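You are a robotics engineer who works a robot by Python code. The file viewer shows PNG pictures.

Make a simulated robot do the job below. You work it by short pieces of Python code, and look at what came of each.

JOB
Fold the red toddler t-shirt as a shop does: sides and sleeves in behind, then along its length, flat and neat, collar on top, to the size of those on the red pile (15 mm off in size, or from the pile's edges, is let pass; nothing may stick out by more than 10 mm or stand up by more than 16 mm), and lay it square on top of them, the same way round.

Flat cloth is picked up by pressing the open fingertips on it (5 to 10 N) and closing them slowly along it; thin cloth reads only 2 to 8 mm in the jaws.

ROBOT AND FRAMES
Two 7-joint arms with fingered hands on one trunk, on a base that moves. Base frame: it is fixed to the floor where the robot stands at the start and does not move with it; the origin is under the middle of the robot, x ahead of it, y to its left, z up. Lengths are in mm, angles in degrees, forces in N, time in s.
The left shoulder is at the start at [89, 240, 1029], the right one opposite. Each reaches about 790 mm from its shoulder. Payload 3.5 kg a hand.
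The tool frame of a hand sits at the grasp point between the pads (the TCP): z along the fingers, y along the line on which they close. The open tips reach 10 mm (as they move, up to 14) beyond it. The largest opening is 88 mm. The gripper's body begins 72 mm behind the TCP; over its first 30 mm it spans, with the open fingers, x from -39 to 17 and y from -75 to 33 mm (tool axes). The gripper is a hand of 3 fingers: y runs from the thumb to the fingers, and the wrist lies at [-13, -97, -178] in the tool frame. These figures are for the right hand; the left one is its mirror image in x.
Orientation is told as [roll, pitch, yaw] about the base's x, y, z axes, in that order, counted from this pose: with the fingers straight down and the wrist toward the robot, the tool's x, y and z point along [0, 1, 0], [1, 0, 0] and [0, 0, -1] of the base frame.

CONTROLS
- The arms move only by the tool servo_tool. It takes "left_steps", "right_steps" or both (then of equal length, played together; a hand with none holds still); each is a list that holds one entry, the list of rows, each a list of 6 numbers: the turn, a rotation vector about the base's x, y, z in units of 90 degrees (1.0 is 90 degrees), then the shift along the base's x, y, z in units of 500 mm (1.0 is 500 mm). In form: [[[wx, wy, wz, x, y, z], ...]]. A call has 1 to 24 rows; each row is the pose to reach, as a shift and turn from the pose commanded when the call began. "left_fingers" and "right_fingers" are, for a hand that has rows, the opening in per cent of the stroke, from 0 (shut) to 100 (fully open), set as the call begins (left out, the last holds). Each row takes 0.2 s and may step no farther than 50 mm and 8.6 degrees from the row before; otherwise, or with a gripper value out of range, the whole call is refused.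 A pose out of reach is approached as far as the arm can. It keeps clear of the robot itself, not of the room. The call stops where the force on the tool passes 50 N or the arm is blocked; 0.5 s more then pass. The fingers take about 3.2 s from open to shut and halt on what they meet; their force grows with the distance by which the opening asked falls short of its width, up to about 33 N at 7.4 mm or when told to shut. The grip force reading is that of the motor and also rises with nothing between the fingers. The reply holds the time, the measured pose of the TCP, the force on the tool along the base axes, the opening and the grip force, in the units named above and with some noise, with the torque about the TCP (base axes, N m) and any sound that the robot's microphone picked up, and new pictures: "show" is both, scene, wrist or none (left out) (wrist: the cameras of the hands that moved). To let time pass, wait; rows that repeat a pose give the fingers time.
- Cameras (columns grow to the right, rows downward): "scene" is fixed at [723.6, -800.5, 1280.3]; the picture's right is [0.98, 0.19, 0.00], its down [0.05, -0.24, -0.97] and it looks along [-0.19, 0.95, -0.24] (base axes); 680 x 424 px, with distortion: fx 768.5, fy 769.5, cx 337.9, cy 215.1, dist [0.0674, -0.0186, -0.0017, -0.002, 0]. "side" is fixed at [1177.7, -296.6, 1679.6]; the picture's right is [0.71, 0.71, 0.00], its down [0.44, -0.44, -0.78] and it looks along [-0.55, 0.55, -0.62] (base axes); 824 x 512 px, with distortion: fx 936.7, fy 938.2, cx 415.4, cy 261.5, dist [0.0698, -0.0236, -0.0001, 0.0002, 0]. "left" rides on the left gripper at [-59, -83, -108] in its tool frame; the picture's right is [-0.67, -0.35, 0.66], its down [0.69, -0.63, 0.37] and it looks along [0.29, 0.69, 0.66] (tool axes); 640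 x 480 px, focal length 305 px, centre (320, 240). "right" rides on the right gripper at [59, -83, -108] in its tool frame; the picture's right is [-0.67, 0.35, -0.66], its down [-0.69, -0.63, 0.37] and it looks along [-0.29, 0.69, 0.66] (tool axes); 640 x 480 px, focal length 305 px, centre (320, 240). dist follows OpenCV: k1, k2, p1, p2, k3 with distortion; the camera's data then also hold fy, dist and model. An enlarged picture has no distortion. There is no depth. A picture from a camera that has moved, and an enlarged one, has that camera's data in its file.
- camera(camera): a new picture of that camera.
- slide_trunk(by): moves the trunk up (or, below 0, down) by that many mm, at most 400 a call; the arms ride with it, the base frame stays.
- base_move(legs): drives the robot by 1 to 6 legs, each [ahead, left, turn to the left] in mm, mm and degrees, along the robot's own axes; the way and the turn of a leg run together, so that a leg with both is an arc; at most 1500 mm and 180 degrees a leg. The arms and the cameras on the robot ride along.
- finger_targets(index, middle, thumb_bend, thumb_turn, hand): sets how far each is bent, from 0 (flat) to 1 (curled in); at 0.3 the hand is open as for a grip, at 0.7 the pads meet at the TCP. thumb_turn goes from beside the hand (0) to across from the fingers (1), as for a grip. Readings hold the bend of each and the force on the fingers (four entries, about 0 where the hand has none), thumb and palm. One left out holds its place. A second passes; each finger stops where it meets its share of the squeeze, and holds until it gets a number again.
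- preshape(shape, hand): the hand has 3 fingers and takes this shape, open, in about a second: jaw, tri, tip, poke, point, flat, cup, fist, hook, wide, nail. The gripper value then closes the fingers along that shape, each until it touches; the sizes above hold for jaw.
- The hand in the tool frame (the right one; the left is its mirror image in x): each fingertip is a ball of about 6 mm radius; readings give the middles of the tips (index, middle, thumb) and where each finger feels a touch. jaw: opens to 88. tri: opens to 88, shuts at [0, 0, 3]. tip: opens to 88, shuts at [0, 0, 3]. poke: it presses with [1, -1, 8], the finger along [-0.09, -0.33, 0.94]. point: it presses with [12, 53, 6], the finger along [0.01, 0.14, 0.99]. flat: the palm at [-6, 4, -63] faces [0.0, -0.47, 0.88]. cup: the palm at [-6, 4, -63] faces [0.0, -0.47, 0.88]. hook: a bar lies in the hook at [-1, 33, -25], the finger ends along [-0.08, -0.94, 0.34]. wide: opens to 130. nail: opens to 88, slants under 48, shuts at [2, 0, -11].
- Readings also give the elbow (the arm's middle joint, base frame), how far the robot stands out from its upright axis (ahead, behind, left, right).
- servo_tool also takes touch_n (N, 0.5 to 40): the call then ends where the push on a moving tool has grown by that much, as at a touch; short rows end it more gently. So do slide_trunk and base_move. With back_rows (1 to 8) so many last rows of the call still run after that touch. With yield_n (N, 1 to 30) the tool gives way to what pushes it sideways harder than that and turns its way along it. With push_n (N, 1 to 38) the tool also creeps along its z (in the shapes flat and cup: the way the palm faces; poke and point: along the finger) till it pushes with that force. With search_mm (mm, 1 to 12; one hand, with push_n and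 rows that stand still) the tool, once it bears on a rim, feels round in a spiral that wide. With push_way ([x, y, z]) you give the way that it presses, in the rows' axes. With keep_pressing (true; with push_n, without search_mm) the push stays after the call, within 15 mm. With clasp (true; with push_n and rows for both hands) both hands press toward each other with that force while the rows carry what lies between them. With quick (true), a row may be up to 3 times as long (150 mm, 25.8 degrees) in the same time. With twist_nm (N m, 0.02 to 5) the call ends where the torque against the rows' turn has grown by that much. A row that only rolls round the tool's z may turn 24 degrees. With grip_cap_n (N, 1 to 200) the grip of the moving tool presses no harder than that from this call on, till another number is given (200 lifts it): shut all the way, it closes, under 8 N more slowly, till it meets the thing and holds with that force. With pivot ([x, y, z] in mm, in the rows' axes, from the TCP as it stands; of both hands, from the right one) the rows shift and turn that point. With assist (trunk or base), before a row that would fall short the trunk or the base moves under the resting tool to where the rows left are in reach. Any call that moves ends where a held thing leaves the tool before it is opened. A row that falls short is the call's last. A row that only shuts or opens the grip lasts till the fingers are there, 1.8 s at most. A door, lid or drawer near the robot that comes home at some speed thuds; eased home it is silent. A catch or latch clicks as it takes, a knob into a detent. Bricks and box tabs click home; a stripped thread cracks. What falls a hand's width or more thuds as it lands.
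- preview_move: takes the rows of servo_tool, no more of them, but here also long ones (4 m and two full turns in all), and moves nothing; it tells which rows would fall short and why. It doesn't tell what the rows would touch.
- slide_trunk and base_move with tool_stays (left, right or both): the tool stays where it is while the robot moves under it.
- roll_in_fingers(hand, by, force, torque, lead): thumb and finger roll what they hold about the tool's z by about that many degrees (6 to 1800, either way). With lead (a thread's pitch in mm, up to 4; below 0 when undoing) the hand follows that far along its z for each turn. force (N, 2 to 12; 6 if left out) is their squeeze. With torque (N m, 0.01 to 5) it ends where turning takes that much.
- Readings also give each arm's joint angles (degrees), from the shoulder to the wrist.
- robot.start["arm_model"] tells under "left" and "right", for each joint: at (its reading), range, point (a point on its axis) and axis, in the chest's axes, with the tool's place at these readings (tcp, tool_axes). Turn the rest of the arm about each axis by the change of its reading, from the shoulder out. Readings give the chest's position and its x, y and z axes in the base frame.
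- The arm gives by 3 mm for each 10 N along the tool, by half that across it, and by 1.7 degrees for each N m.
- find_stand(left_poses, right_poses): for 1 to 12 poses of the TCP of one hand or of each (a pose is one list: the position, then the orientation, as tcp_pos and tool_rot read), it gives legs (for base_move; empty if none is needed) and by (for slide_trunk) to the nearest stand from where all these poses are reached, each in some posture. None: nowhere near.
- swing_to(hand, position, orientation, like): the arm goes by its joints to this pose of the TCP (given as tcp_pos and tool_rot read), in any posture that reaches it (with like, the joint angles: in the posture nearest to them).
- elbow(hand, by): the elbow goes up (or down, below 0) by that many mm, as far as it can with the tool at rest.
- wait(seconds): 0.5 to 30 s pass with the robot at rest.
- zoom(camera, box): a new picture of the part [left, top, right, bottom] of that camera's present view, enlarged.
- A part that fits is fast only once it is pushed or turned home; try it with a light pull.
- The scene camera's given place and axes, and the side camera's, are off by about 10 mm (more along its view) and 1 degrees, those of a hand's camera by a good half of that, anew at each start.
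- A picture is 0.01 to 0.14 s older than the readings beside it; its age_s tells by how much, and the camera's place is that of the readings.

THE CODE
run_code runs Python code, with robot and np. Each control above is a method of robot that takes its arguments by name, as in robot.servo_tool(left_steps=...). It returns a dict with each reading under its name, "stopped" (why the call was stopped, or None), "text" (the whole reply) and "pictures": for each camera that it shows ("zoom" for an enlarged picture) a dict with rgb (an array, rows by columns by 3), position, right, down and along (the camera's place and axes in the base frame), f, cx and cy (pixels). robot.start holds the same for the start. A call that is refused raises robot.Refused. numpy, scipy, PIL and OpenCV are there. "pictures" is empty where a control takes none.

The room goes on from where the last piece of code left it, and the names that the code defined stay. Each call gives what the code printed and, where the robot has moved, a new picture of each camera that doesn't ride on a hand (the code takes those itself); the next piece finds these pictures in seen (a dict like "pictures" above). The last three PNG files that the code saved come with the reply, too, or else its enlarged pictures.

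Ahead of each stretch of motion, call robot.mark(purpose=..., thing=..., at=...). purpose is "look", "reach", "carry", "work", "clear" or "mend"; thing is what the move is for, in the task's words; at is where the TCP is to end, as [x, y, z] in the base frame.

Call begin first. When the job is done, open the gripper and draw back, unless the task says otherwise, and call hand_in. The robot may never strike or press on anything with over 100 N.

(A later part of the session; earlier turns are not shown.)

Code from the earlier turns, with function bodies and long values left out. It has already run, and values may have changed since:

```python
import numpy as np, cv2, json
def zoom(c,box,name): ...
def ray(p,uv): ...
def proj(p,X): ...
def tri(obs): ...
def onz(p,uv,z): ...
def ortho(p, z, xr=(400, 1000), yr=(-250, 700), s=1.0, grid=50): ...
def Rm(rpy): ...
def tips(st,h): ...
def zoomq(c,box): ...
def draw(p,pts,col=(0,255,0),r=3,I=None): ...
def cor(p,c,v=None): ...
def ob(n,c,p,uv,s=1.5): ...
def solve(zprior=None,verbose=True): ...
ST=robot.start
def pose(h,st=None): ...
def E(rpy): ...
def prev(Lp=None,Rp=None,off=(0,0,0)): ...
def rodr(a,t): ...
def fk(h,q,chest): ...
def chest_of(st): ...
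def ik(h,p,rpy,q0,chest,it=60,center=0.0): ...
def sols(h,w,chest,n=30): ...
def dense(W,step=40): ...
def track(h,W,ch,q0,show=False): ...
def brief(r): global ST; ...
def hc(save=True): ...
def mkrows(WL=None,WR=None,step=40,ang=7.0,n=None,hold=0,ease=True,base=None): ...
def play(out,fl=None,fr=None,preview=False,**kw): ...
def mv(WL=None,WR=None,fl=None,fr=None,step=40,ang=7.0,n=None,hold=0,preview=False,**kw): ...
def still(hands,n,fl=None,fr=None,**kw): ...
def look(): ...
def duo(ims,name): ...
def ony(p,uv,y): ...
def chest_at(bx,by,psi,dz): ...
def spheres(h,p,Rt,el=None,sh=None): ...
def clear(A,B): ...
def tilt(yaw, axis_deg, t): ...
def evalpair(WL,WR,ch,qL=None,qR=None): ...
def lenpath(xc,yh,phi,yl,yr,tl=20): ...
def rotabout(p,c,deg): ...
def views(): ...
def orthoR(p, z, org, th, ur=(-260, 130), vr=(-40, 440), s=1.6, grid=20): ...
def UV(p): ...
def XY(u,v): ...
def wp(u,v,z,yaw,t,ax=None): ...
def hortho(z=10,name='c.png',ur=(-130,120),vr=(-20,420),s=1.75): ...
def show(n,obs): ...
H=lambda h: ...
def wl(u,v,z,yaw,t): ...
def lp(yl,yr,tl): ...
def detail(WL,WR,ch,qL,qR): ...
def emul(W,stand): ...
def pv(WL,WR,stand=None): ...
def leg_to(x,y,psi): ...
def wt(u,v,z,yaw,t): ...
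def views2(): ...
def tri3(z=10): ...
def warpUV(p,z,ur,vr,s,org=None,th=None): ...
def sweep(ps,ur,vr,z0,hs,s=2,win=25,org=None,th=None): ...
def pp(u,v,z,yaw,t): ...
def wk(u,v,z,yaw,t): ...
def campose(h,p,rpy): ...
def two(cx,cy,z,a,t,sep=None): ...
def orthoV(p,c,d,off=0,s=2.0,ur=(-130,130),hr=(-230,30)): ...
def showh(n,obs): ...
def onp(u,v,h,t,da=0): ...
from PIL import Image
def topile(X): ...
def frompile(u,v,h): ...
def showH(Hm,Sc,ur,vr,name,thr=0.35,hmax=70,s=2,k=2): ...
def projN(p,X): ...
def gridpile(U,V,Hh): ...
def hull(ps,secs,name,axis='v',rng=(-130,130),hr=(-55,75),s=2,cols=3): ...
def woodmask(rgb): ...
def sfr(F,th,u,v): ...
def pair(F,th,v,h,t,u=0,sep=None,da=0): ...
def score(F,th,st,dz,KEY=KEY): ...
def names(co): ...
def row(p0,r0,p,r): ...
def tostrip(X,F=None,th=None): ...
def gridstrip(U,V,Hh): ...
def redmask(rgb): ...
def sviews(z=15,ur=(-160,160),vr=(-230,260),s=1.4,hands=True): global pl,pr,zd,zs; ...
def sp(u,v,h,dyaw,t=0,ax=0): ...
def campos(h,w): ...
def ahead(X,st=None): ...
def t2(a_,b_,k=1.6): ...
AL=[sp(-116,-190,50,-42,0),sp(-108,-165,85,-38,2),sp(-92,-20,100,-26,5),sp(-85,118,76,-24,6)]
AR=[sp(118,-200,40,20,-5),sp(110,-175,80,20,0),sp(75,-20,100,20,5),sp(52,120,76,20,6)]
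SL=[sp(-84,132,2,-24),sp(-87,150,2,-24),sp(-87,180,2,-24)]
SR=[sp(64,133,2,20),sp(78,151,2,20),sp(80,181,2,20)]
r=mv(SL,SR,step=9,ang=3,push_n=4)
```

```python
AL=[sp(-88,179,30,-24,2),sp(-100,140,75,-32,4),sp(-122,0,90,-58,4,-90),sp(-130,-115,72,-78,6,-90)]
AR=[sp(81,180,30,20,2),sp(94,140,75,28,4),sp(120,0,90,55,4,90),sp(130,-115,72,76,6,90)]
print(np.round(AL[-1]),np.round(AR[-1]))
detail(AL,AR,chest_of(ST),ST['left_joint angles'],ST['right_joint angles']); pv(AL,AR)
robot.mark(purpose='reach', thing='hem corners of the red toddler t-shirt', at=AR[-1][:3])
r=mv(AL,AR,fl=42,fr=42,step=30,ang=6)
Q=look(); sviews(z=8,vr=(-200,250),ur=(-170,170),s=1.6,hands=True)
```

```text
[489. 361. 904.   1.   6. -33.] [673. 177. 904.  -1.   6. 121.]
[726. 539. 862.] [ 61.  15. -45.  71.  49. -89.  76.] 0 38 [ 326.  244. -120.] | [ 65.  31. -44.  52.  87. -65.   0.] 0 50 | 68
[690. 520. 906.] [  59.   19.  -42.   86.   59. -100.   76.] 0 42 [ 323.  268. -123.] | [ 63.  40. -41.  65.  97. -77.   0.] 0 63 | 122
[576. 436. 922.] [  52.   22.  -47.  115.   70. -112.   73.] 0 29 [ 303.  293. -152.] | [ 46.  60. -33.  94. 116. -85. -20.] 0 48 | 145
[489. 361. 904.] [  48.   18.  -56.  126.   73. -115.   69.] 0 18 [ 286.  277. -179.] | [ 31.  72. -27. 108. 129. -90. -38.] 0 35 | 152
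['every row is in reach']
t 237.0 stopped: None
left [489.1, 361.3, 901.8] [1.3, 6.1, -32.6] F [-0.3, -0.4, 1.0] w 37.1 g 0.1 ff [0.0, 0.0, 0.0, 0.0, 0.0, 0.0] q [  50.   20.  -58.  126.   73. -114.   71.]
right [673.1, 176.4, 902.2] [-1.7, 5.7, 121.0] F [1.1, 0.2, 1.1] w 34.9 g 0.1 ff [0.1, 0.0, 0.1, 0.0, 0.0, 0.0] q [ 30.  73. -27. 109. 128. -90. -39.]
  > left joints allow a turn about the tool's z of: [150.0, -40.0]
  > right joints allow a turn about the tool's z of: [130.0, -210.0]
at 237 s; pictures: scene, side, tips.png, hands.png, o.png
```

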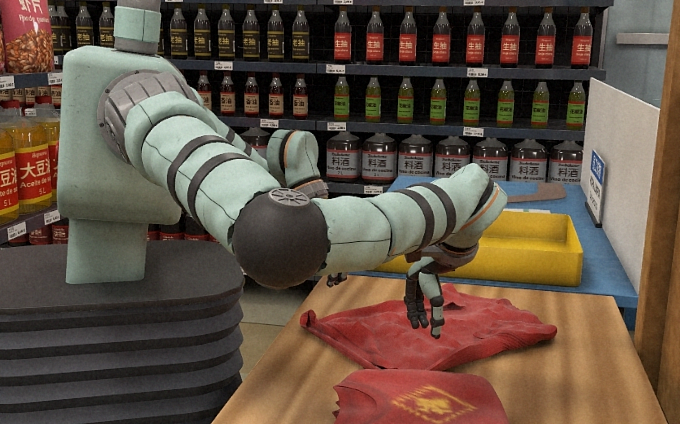

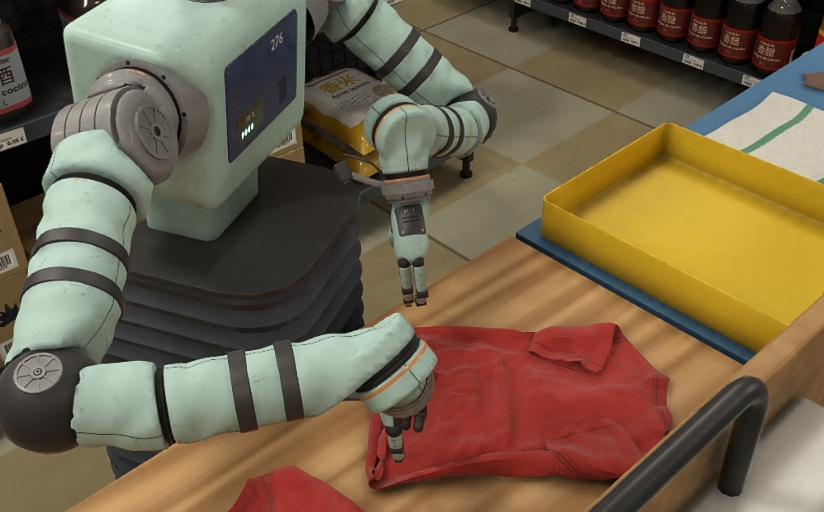

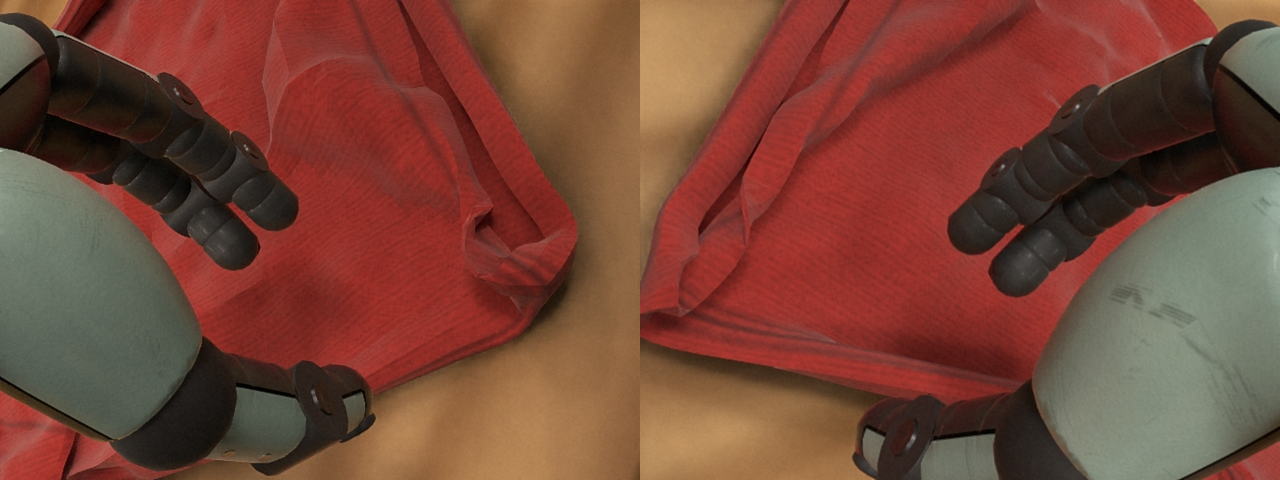

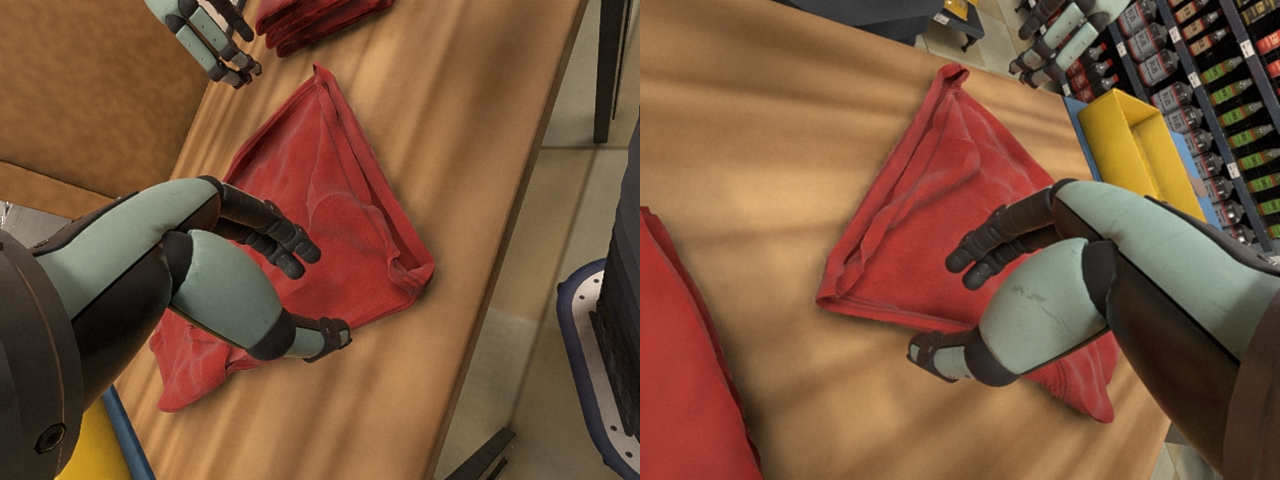

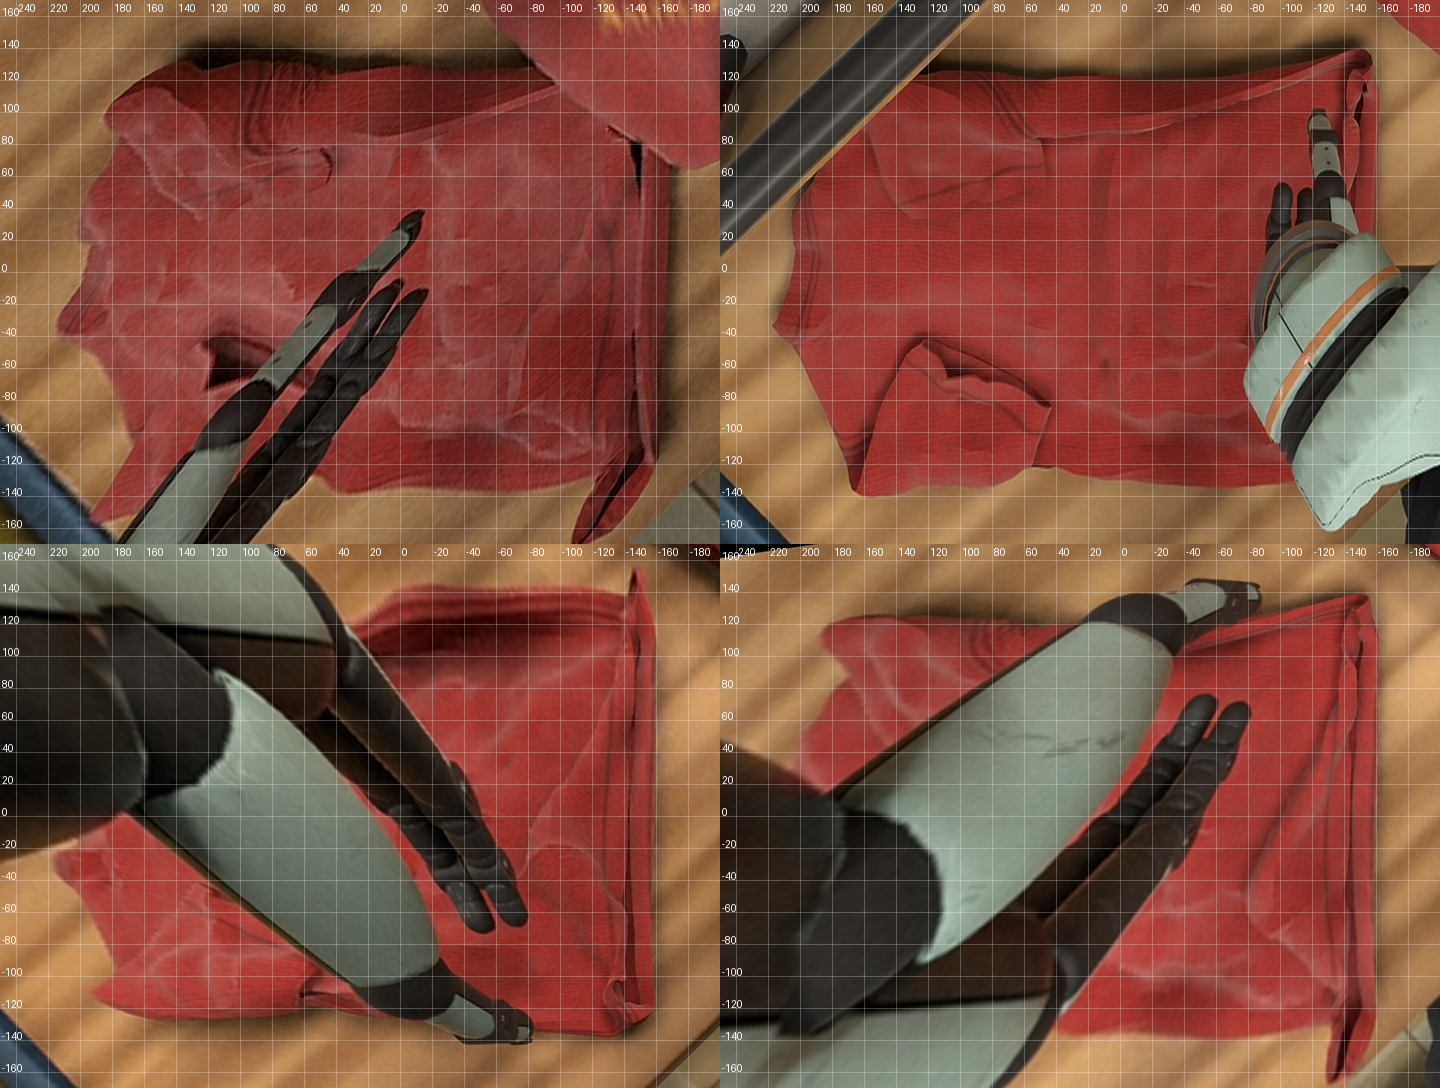

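```python
def L_(u,v,h,dy=-78,t=3): return sp(u,v,h,dy,t,-90)
def R_(u,v,h,dy=76,t=3): return sp(u,v,h,dy,t,90)
AL=[L_(-90,-85,45),L_(-68,-70,16),L_(-64,-82,4.5)]; AR=[R_(90,-85,45),R_(68,-70,16),R_(64,-82,4.5)]
BL=[L_(-64,-120,4),L_(-65,-158,3.5),L_(-80,-168,3.5),L_(-115,-168,3.5),L_(-142,-168,3.5)]; BR=[R_(64,-120,4),R_(65,-158,3.5),R_(80,-168,3.5),R_(115,-168,3.5),R_(146,-166,3.5)]
detail(AL+BL,AR+BR,chest_of(ST),ST['left_joint angles'],ST['right_joint angles']); pv(AL+BL,AR+BR)
print(ahead(campos('left',BL[-1])), np.round(BR[-1]))
```

```text
[538. 354. 876.] [  47.   16.  -55.  115.   64. -101.   55.] 0 29 [ 283.  267. -184.] | [ 35.  63. -32. 105. 123. -89. -36.] 0 39 | 77
[564. 349. 848.] [ 47.  14. -56. 106.  59. -93.  48.] 0 37 [ 281.  254. -189.] | [ 35.  58. -35. 102. 117. -87. -36.] 0 42 | 33
[559. 337. 836.] [ 46.  12. -58. 105.  56. -92.  49.] 0 35 [ 275.  249. -196.] | [ 33.  58. -35. 104. 115. -85. -36.] 0 40 | 25
[532. 310. 836.] [ 44.  10. -61. 109.  53. -96.  54.] 0 33 [ 265.  238. -207.] | [ 26.  62. -33. 111. 115. -83. -37.] 0 33 | 25
[504. 284. 835.] [  41.    7.  -65.  111.   51. -100.   60.] 0 30 [ 252.  226. -219.] | [ 19.  67. -29. 118. 114. -80. -38.] 0 26 | 27
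[487. 288. 835.] [  39.    9.  -66.  115.   50. -102.   61.] 0 29 [ 245.  235. -225.] | [ 16.  69. -27. 117. 116. -79. -41.] 0 27 | 57
[462. 313. 835.] [  36.   14.  -66.  122.   50. -104.   62.] 0 22 [ 234.  266. -233.] | [ 15.  71. -25. 112. 121. -81. -48.] 0 32 | 127
[443. 332. 835.] [  33.   18.  -65.  128.   50. -105.   61.] 0 16 [ 222.  289. -237.] | [ 15.  72. -23. 106. 126. -84. -53.] 0 38 | 185
['every row is in reach']
[158. -27. 946.] [648. 129. 835.  -1.   3. 121.]
at 237 s; pictures: scene, side
```

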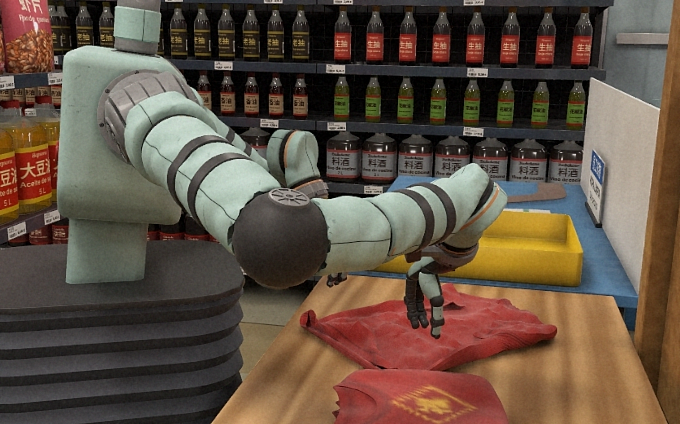

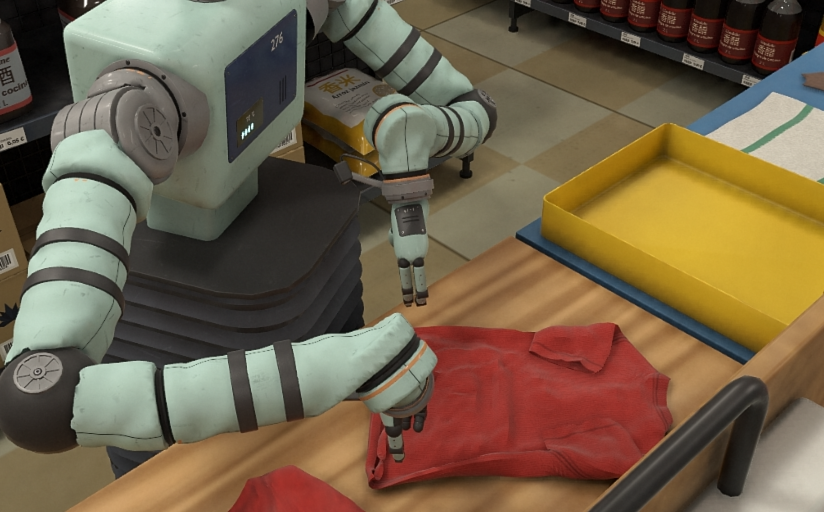

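```python
BL=[L_(-64,-120,4),L_(-65,-158,3.5),L_(-80,-168,3.5),L_(-112,-168,3.5,t=5),L_(-138,-167,4,t=8)]; BR=[R_(64,-120,4),R_(65,-158,3.5),R_(80,-168,3.5),R_(110,-167,3.5,t=5),R_(134,-164,4,t=9)]
robot.mark(purpose='mend', thing='hem of the red toddler t-shirt (stroke it flat)', at=BR[-1][:3])
r=mv(AL+BL[:2],AR+BR[:2],fl=25,fr=25,step=14,ang=4)
Q=look(); sviews(z=8,vr=(-220,230),ur=(-170,170),s=1.6,hands=True)
```

```text
t 240.9 stopped: None
left [504.5, 284.2, 834.8] [0.8, 2.8, -33.1] F [0.9, 0.5, 1.3] w 21.4 g 0.2 ff [0.0, 0.1, 0.1, 0.0, 0.0, 0.0] q [  43.    8.  -66.  112.   51. -100.   61.]
right [596.2, 192.3, 836.0] [-0.6, 3.0, 120.8] F [1.7, 1.4, 1.3] w 21.4 g 0.0 ff [0.0, 0.0, 0.0, 0.1, 0.1, 0.0] q [ 18.  68. -28. 119. 114. -79. -38.]
  > left joints allow a turn about the tool's z of: [150.0, -40.0]
  > right joints allow a turn about the tool's z of: [170.0, -220.0]
at 242 s; pictures: scene, side, tips.png, hands.png, o.png
```

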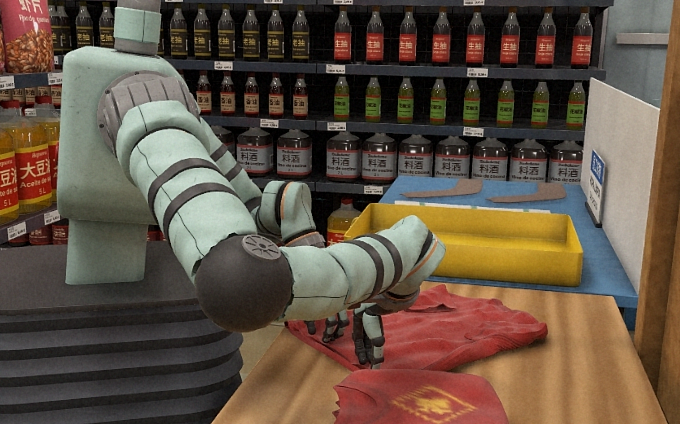

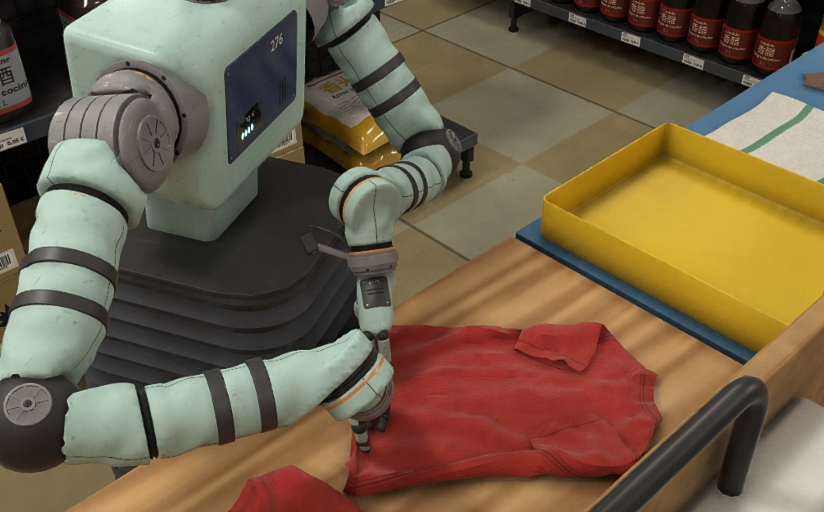

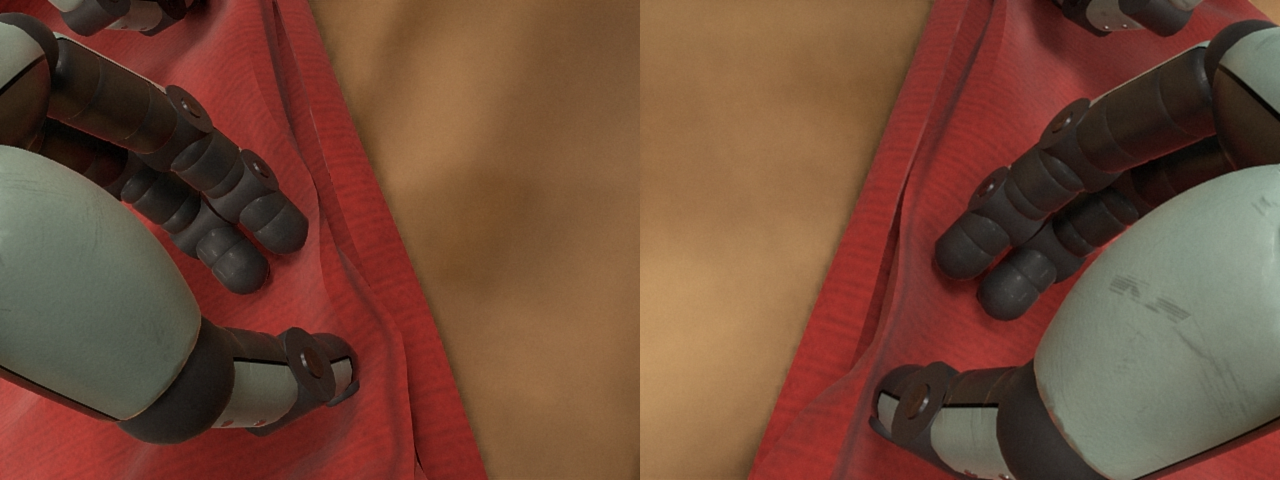

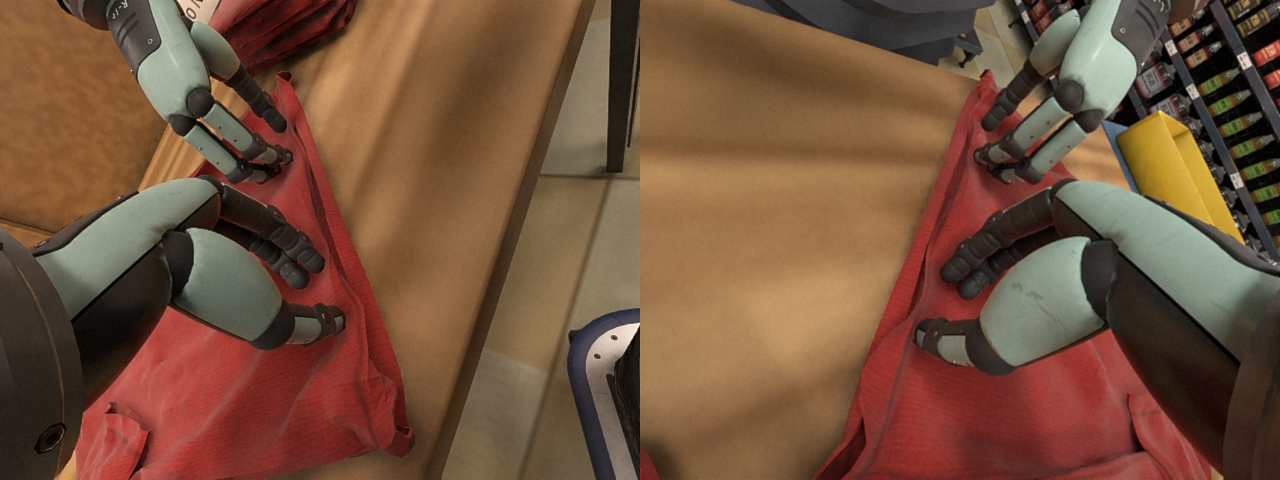

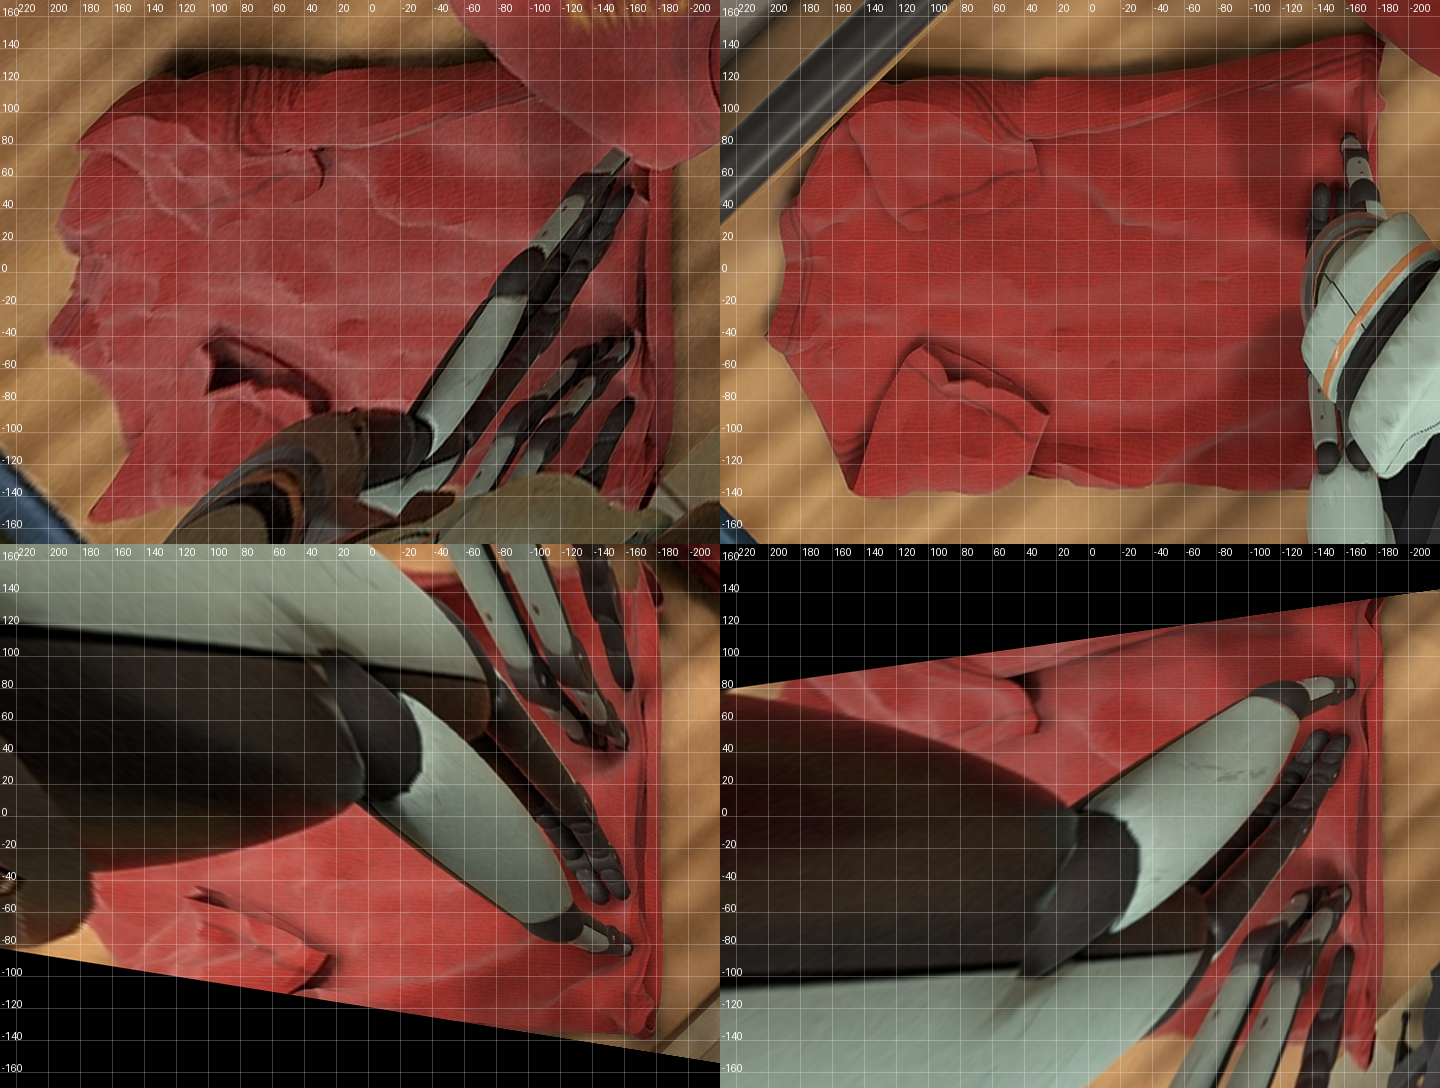

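```python
r=mv([L_(-65,-158,3)],[R_(65,-158,0)],n=2)
r=mv([L_(-66,-172,2.5),L_(-67,-185,2),L_(-67,-185,0)],[R_(65,-158,0)]*3,step=7)
Q=look()
```

```text
t 243.0 stopped: None
left [504.4, 284.2, 835.0] [0.7, 2.8, -33.1] F [0.8, 0.4, 1.4] w 20.5 g 0.0 ff [0.0, 0.0, 0.0, 0.1, 0.0, 0.1] q [  43.    8.  -66.  112.   51. -100.   61.]
right [595.3, 192.7, 832.6] [-0.7, 2.9, 120.8] F [1.2, 0.2, 5.5] w 21.1 g 0.1 ff [0.0, 0.1, 0.1, 0.0, 0.0, 0.0] q [ 18.  67. -29. 118. 114. -79. -38.]
  > left joints allow a turn about the tool's z of: [150.0, -40.0]
  > right joints allow a turn about the tool's z of: [170.0, -220.0]
t 244.5 stopped: None
left [484.3, 266.5, 834.0] [0.5, 2.8, -32.7] F [2.6, -0.1, 5.0] w 19.8 g 0.0 ff [0.0, 0.0, 0.0, 0.1, 0.0, 0.0] q [  41.    5.  -68.  113.   49. -103.   65.]
right [596.0, 192.2, 832.5] [-0.6, 2.6, 121.3] F [0.2, -0.7, 8.0] w 21.8 g 0.0 ff [0.0, 0.1, 0.0, 0.1, 0.0, 0.2] q [ 18.  67. -29. 118. 114. -80. -39.]
  > left joints allow a turn about the tool's z of: [150.0, -30.0]
  > right joints allow a turn about the tool's z of: [170.0, -210.0]
at 245 s; pictures: scene, side, tips.png, hands.png
```

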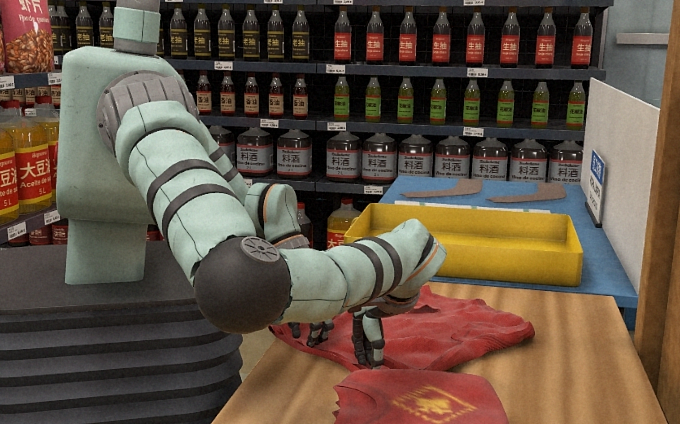

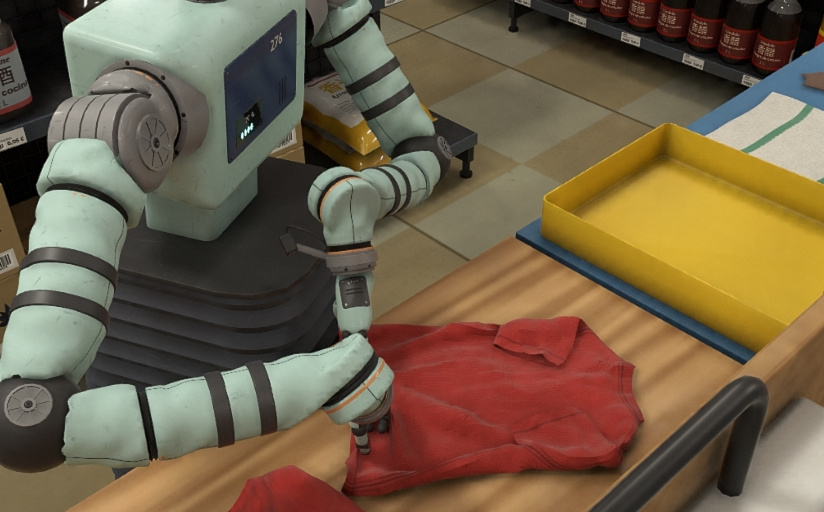

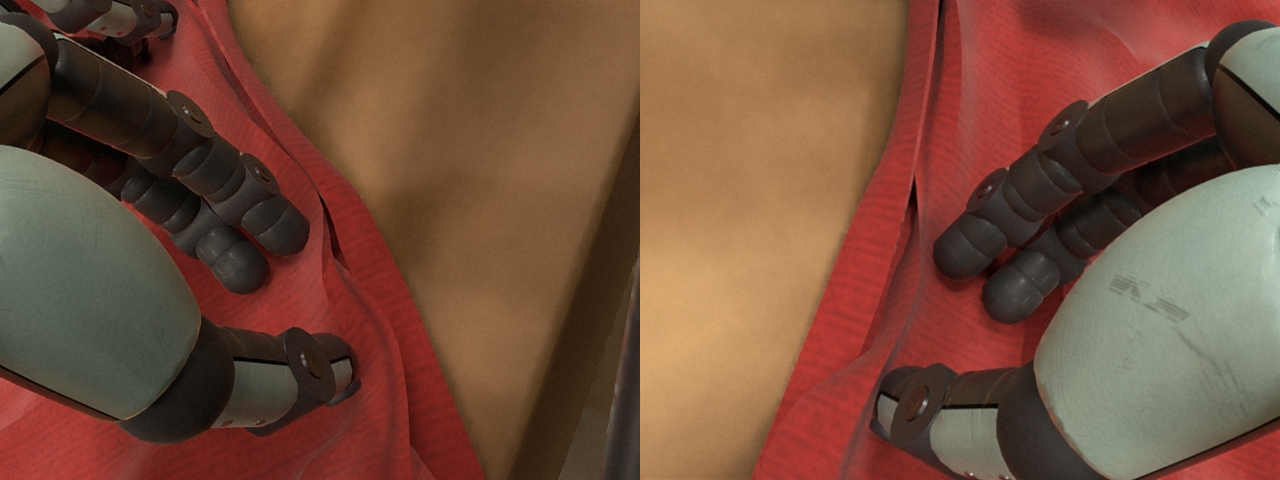

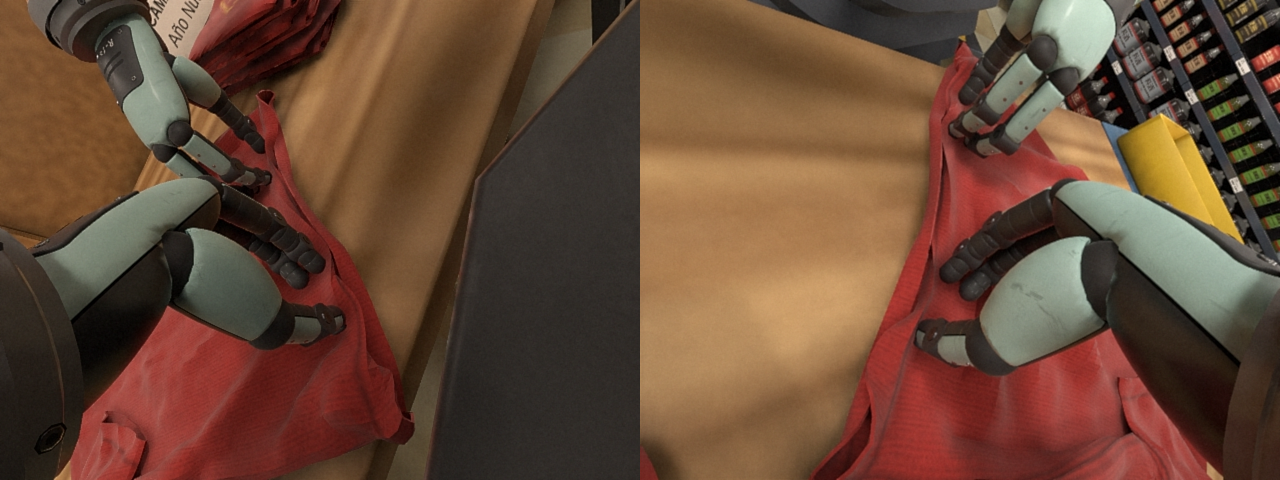

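```python
sviews(z=6,vr=(-240,210),ur=(-170,170),s=1.6,hands=True)
z1=zoomq('left',[290,180,460,470]); z2=zoomq('right',[140,200,330,480])
Image.fromarray(np.hstack([z1['rgb'],z2['rgb']])).save('a.png')
print(ST['left_fingertips'],ST['right_fingertips'])
```

```text
[[-4.6, 17.3, 4.1], [9.6, 17.2, 2.9], [0.4, -17.5, 3.4]] [[5.5, 15.4, 3.2], [-9.9, 16.7, 2.2], [0.4, -17.9, 3.1]]
at 245 s; pictures: o.png, a.png
```

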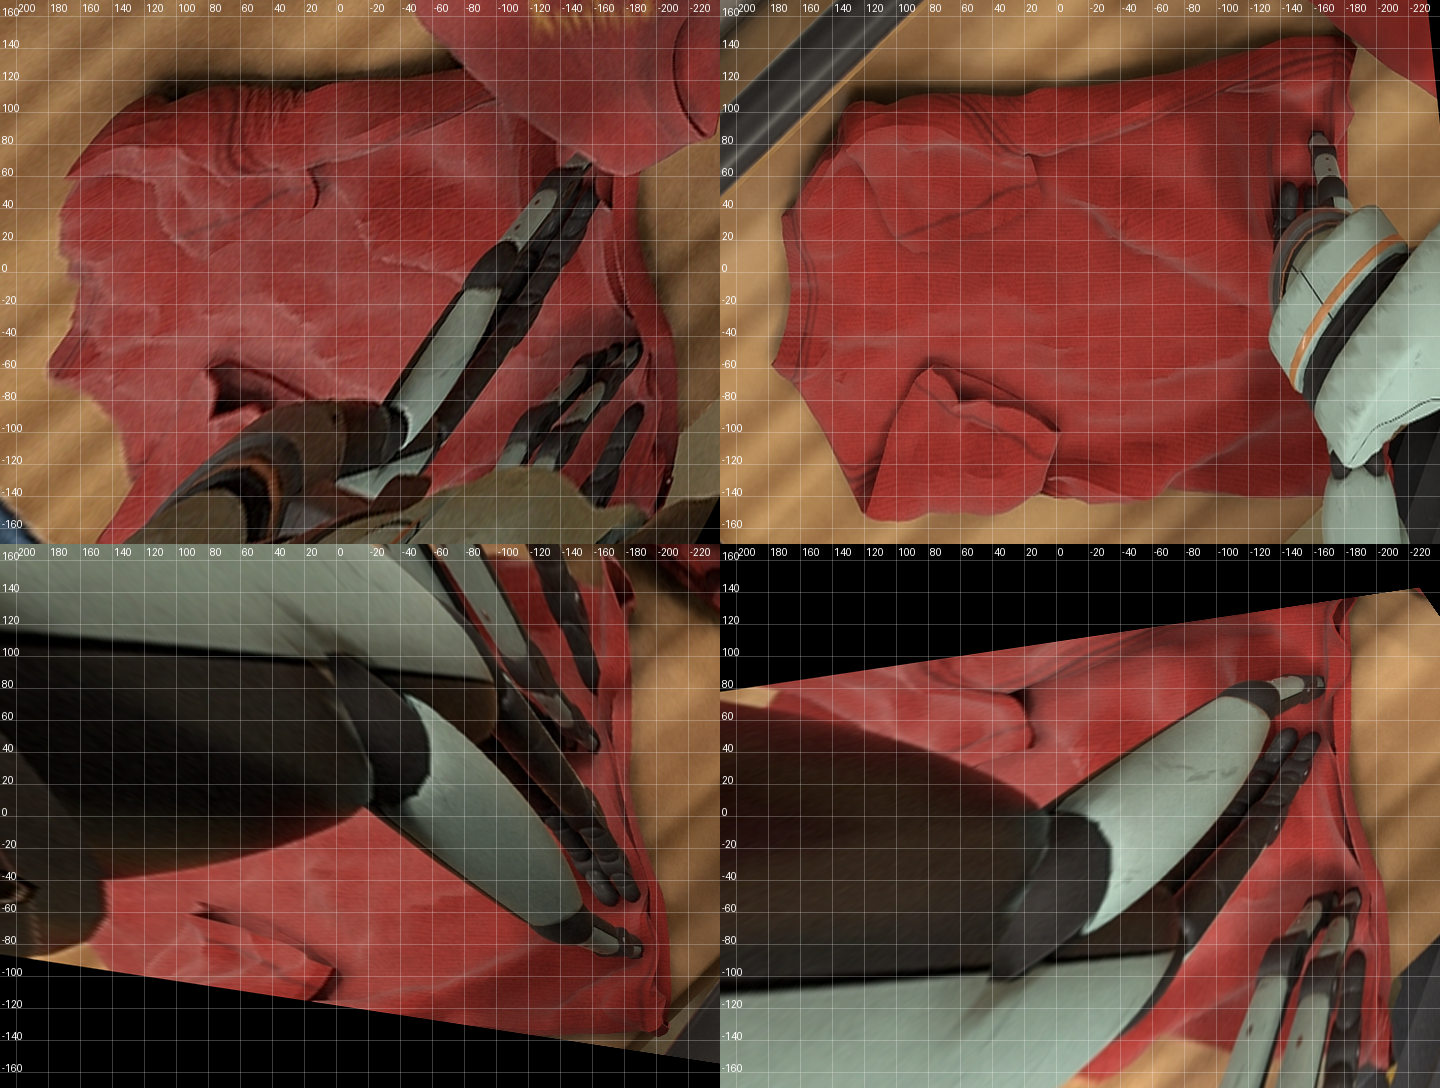

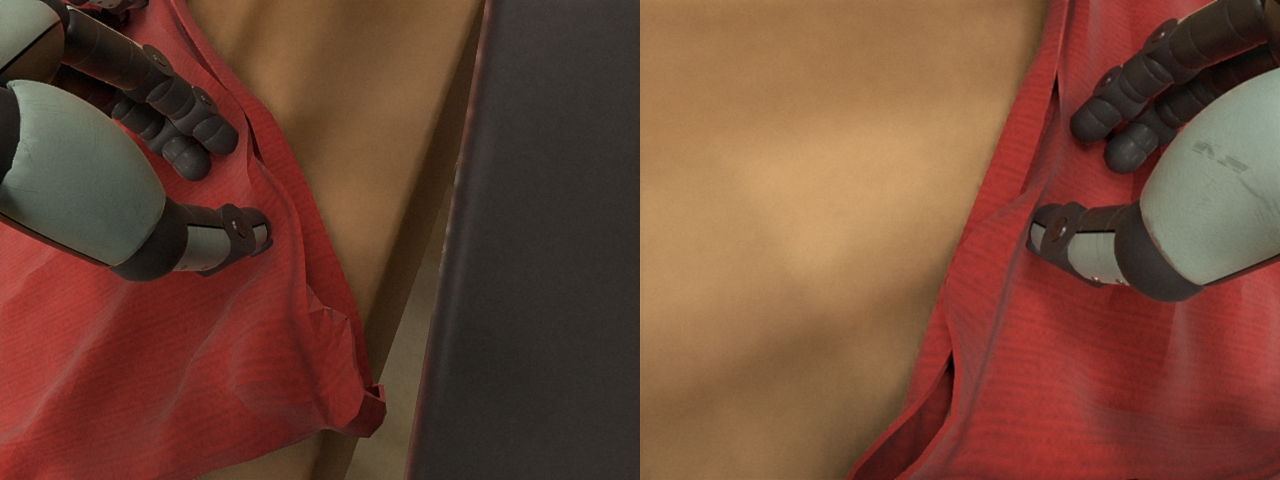

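```python
AL=[L_(-68,-185,25),L_(-95,-182,48),L_(-120,-176,50)]; AR=[R_(65,-156,28),R_(45,-60,85,t=0),R_(-45,62,66,t=-8)]
detail(AL,AR,chest_of(ST),ST['left_joint angles'],ST['right_joint angles']); pv(AL,AR)
robot.mark(purpose='reach', thing='left hem corner and left sleeve of the red toddler t-shirt', at=AR[-1][:3])
r=mv(AL,AR,fl=52,fr=45,step=28,ang=5)
Q=look(); sviews(z=6,vr=(-240,210),ur=(-170,170),s=1.6,hands=True)
```

```text
[483. 267. 856.] [  44.    5.  -67.  115.   54. -107.   68.] 0 28 [ 258.  214. -212.] | [ 20.  69. -28. 120. 117. -81. -35.] 0 24 | 36
[466. 288. 880.] [  42.    8.  -64.  123.   59. -115.   71.] 0 21 [ 257.  228. -214.] | [ 43.  60. -35. 107. 126. -90. -27.] 0 37 | 109
[453. 310. 882.] [  40.   12.  -63.  128.   60. -117.   71.] 0 16 [ 250.  250. -221.] | [ 57.  35. -41.  78. 121. -89. -32.] 0 43 | 166
['every row is in reach']
t 247.6 stopped: None
left [452.1, 310.7, 878.6] [0.4, 3.1, -33.2] F [1.1, -0.2, 0.7] w 45.4 g 0.1 ff [0.0, 0.1, 0.0, 0.0, 0.1, 0.0] q [  39.   11.  -63.  128.   60. -118.   71.]
right [674.5, 425.8, 894.8] [1.7, -7.2, 121.0] F [0.6, 1.1, 1.7] w 40.3 g 0.0 ff [0.0, 0.0, 0.0, 0.0, 0.0, 0.1] q [ 57.  37. -42.  80. 121. -87. -31.]
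  > left joints allow a turn about the tool's z of: [300.0, -40.0]
  > right joints allow a turn about the tool's z of: [140.0, -200.0]
at 248 s; pictures: scene, side, tips.png, hands.png, o.png
```

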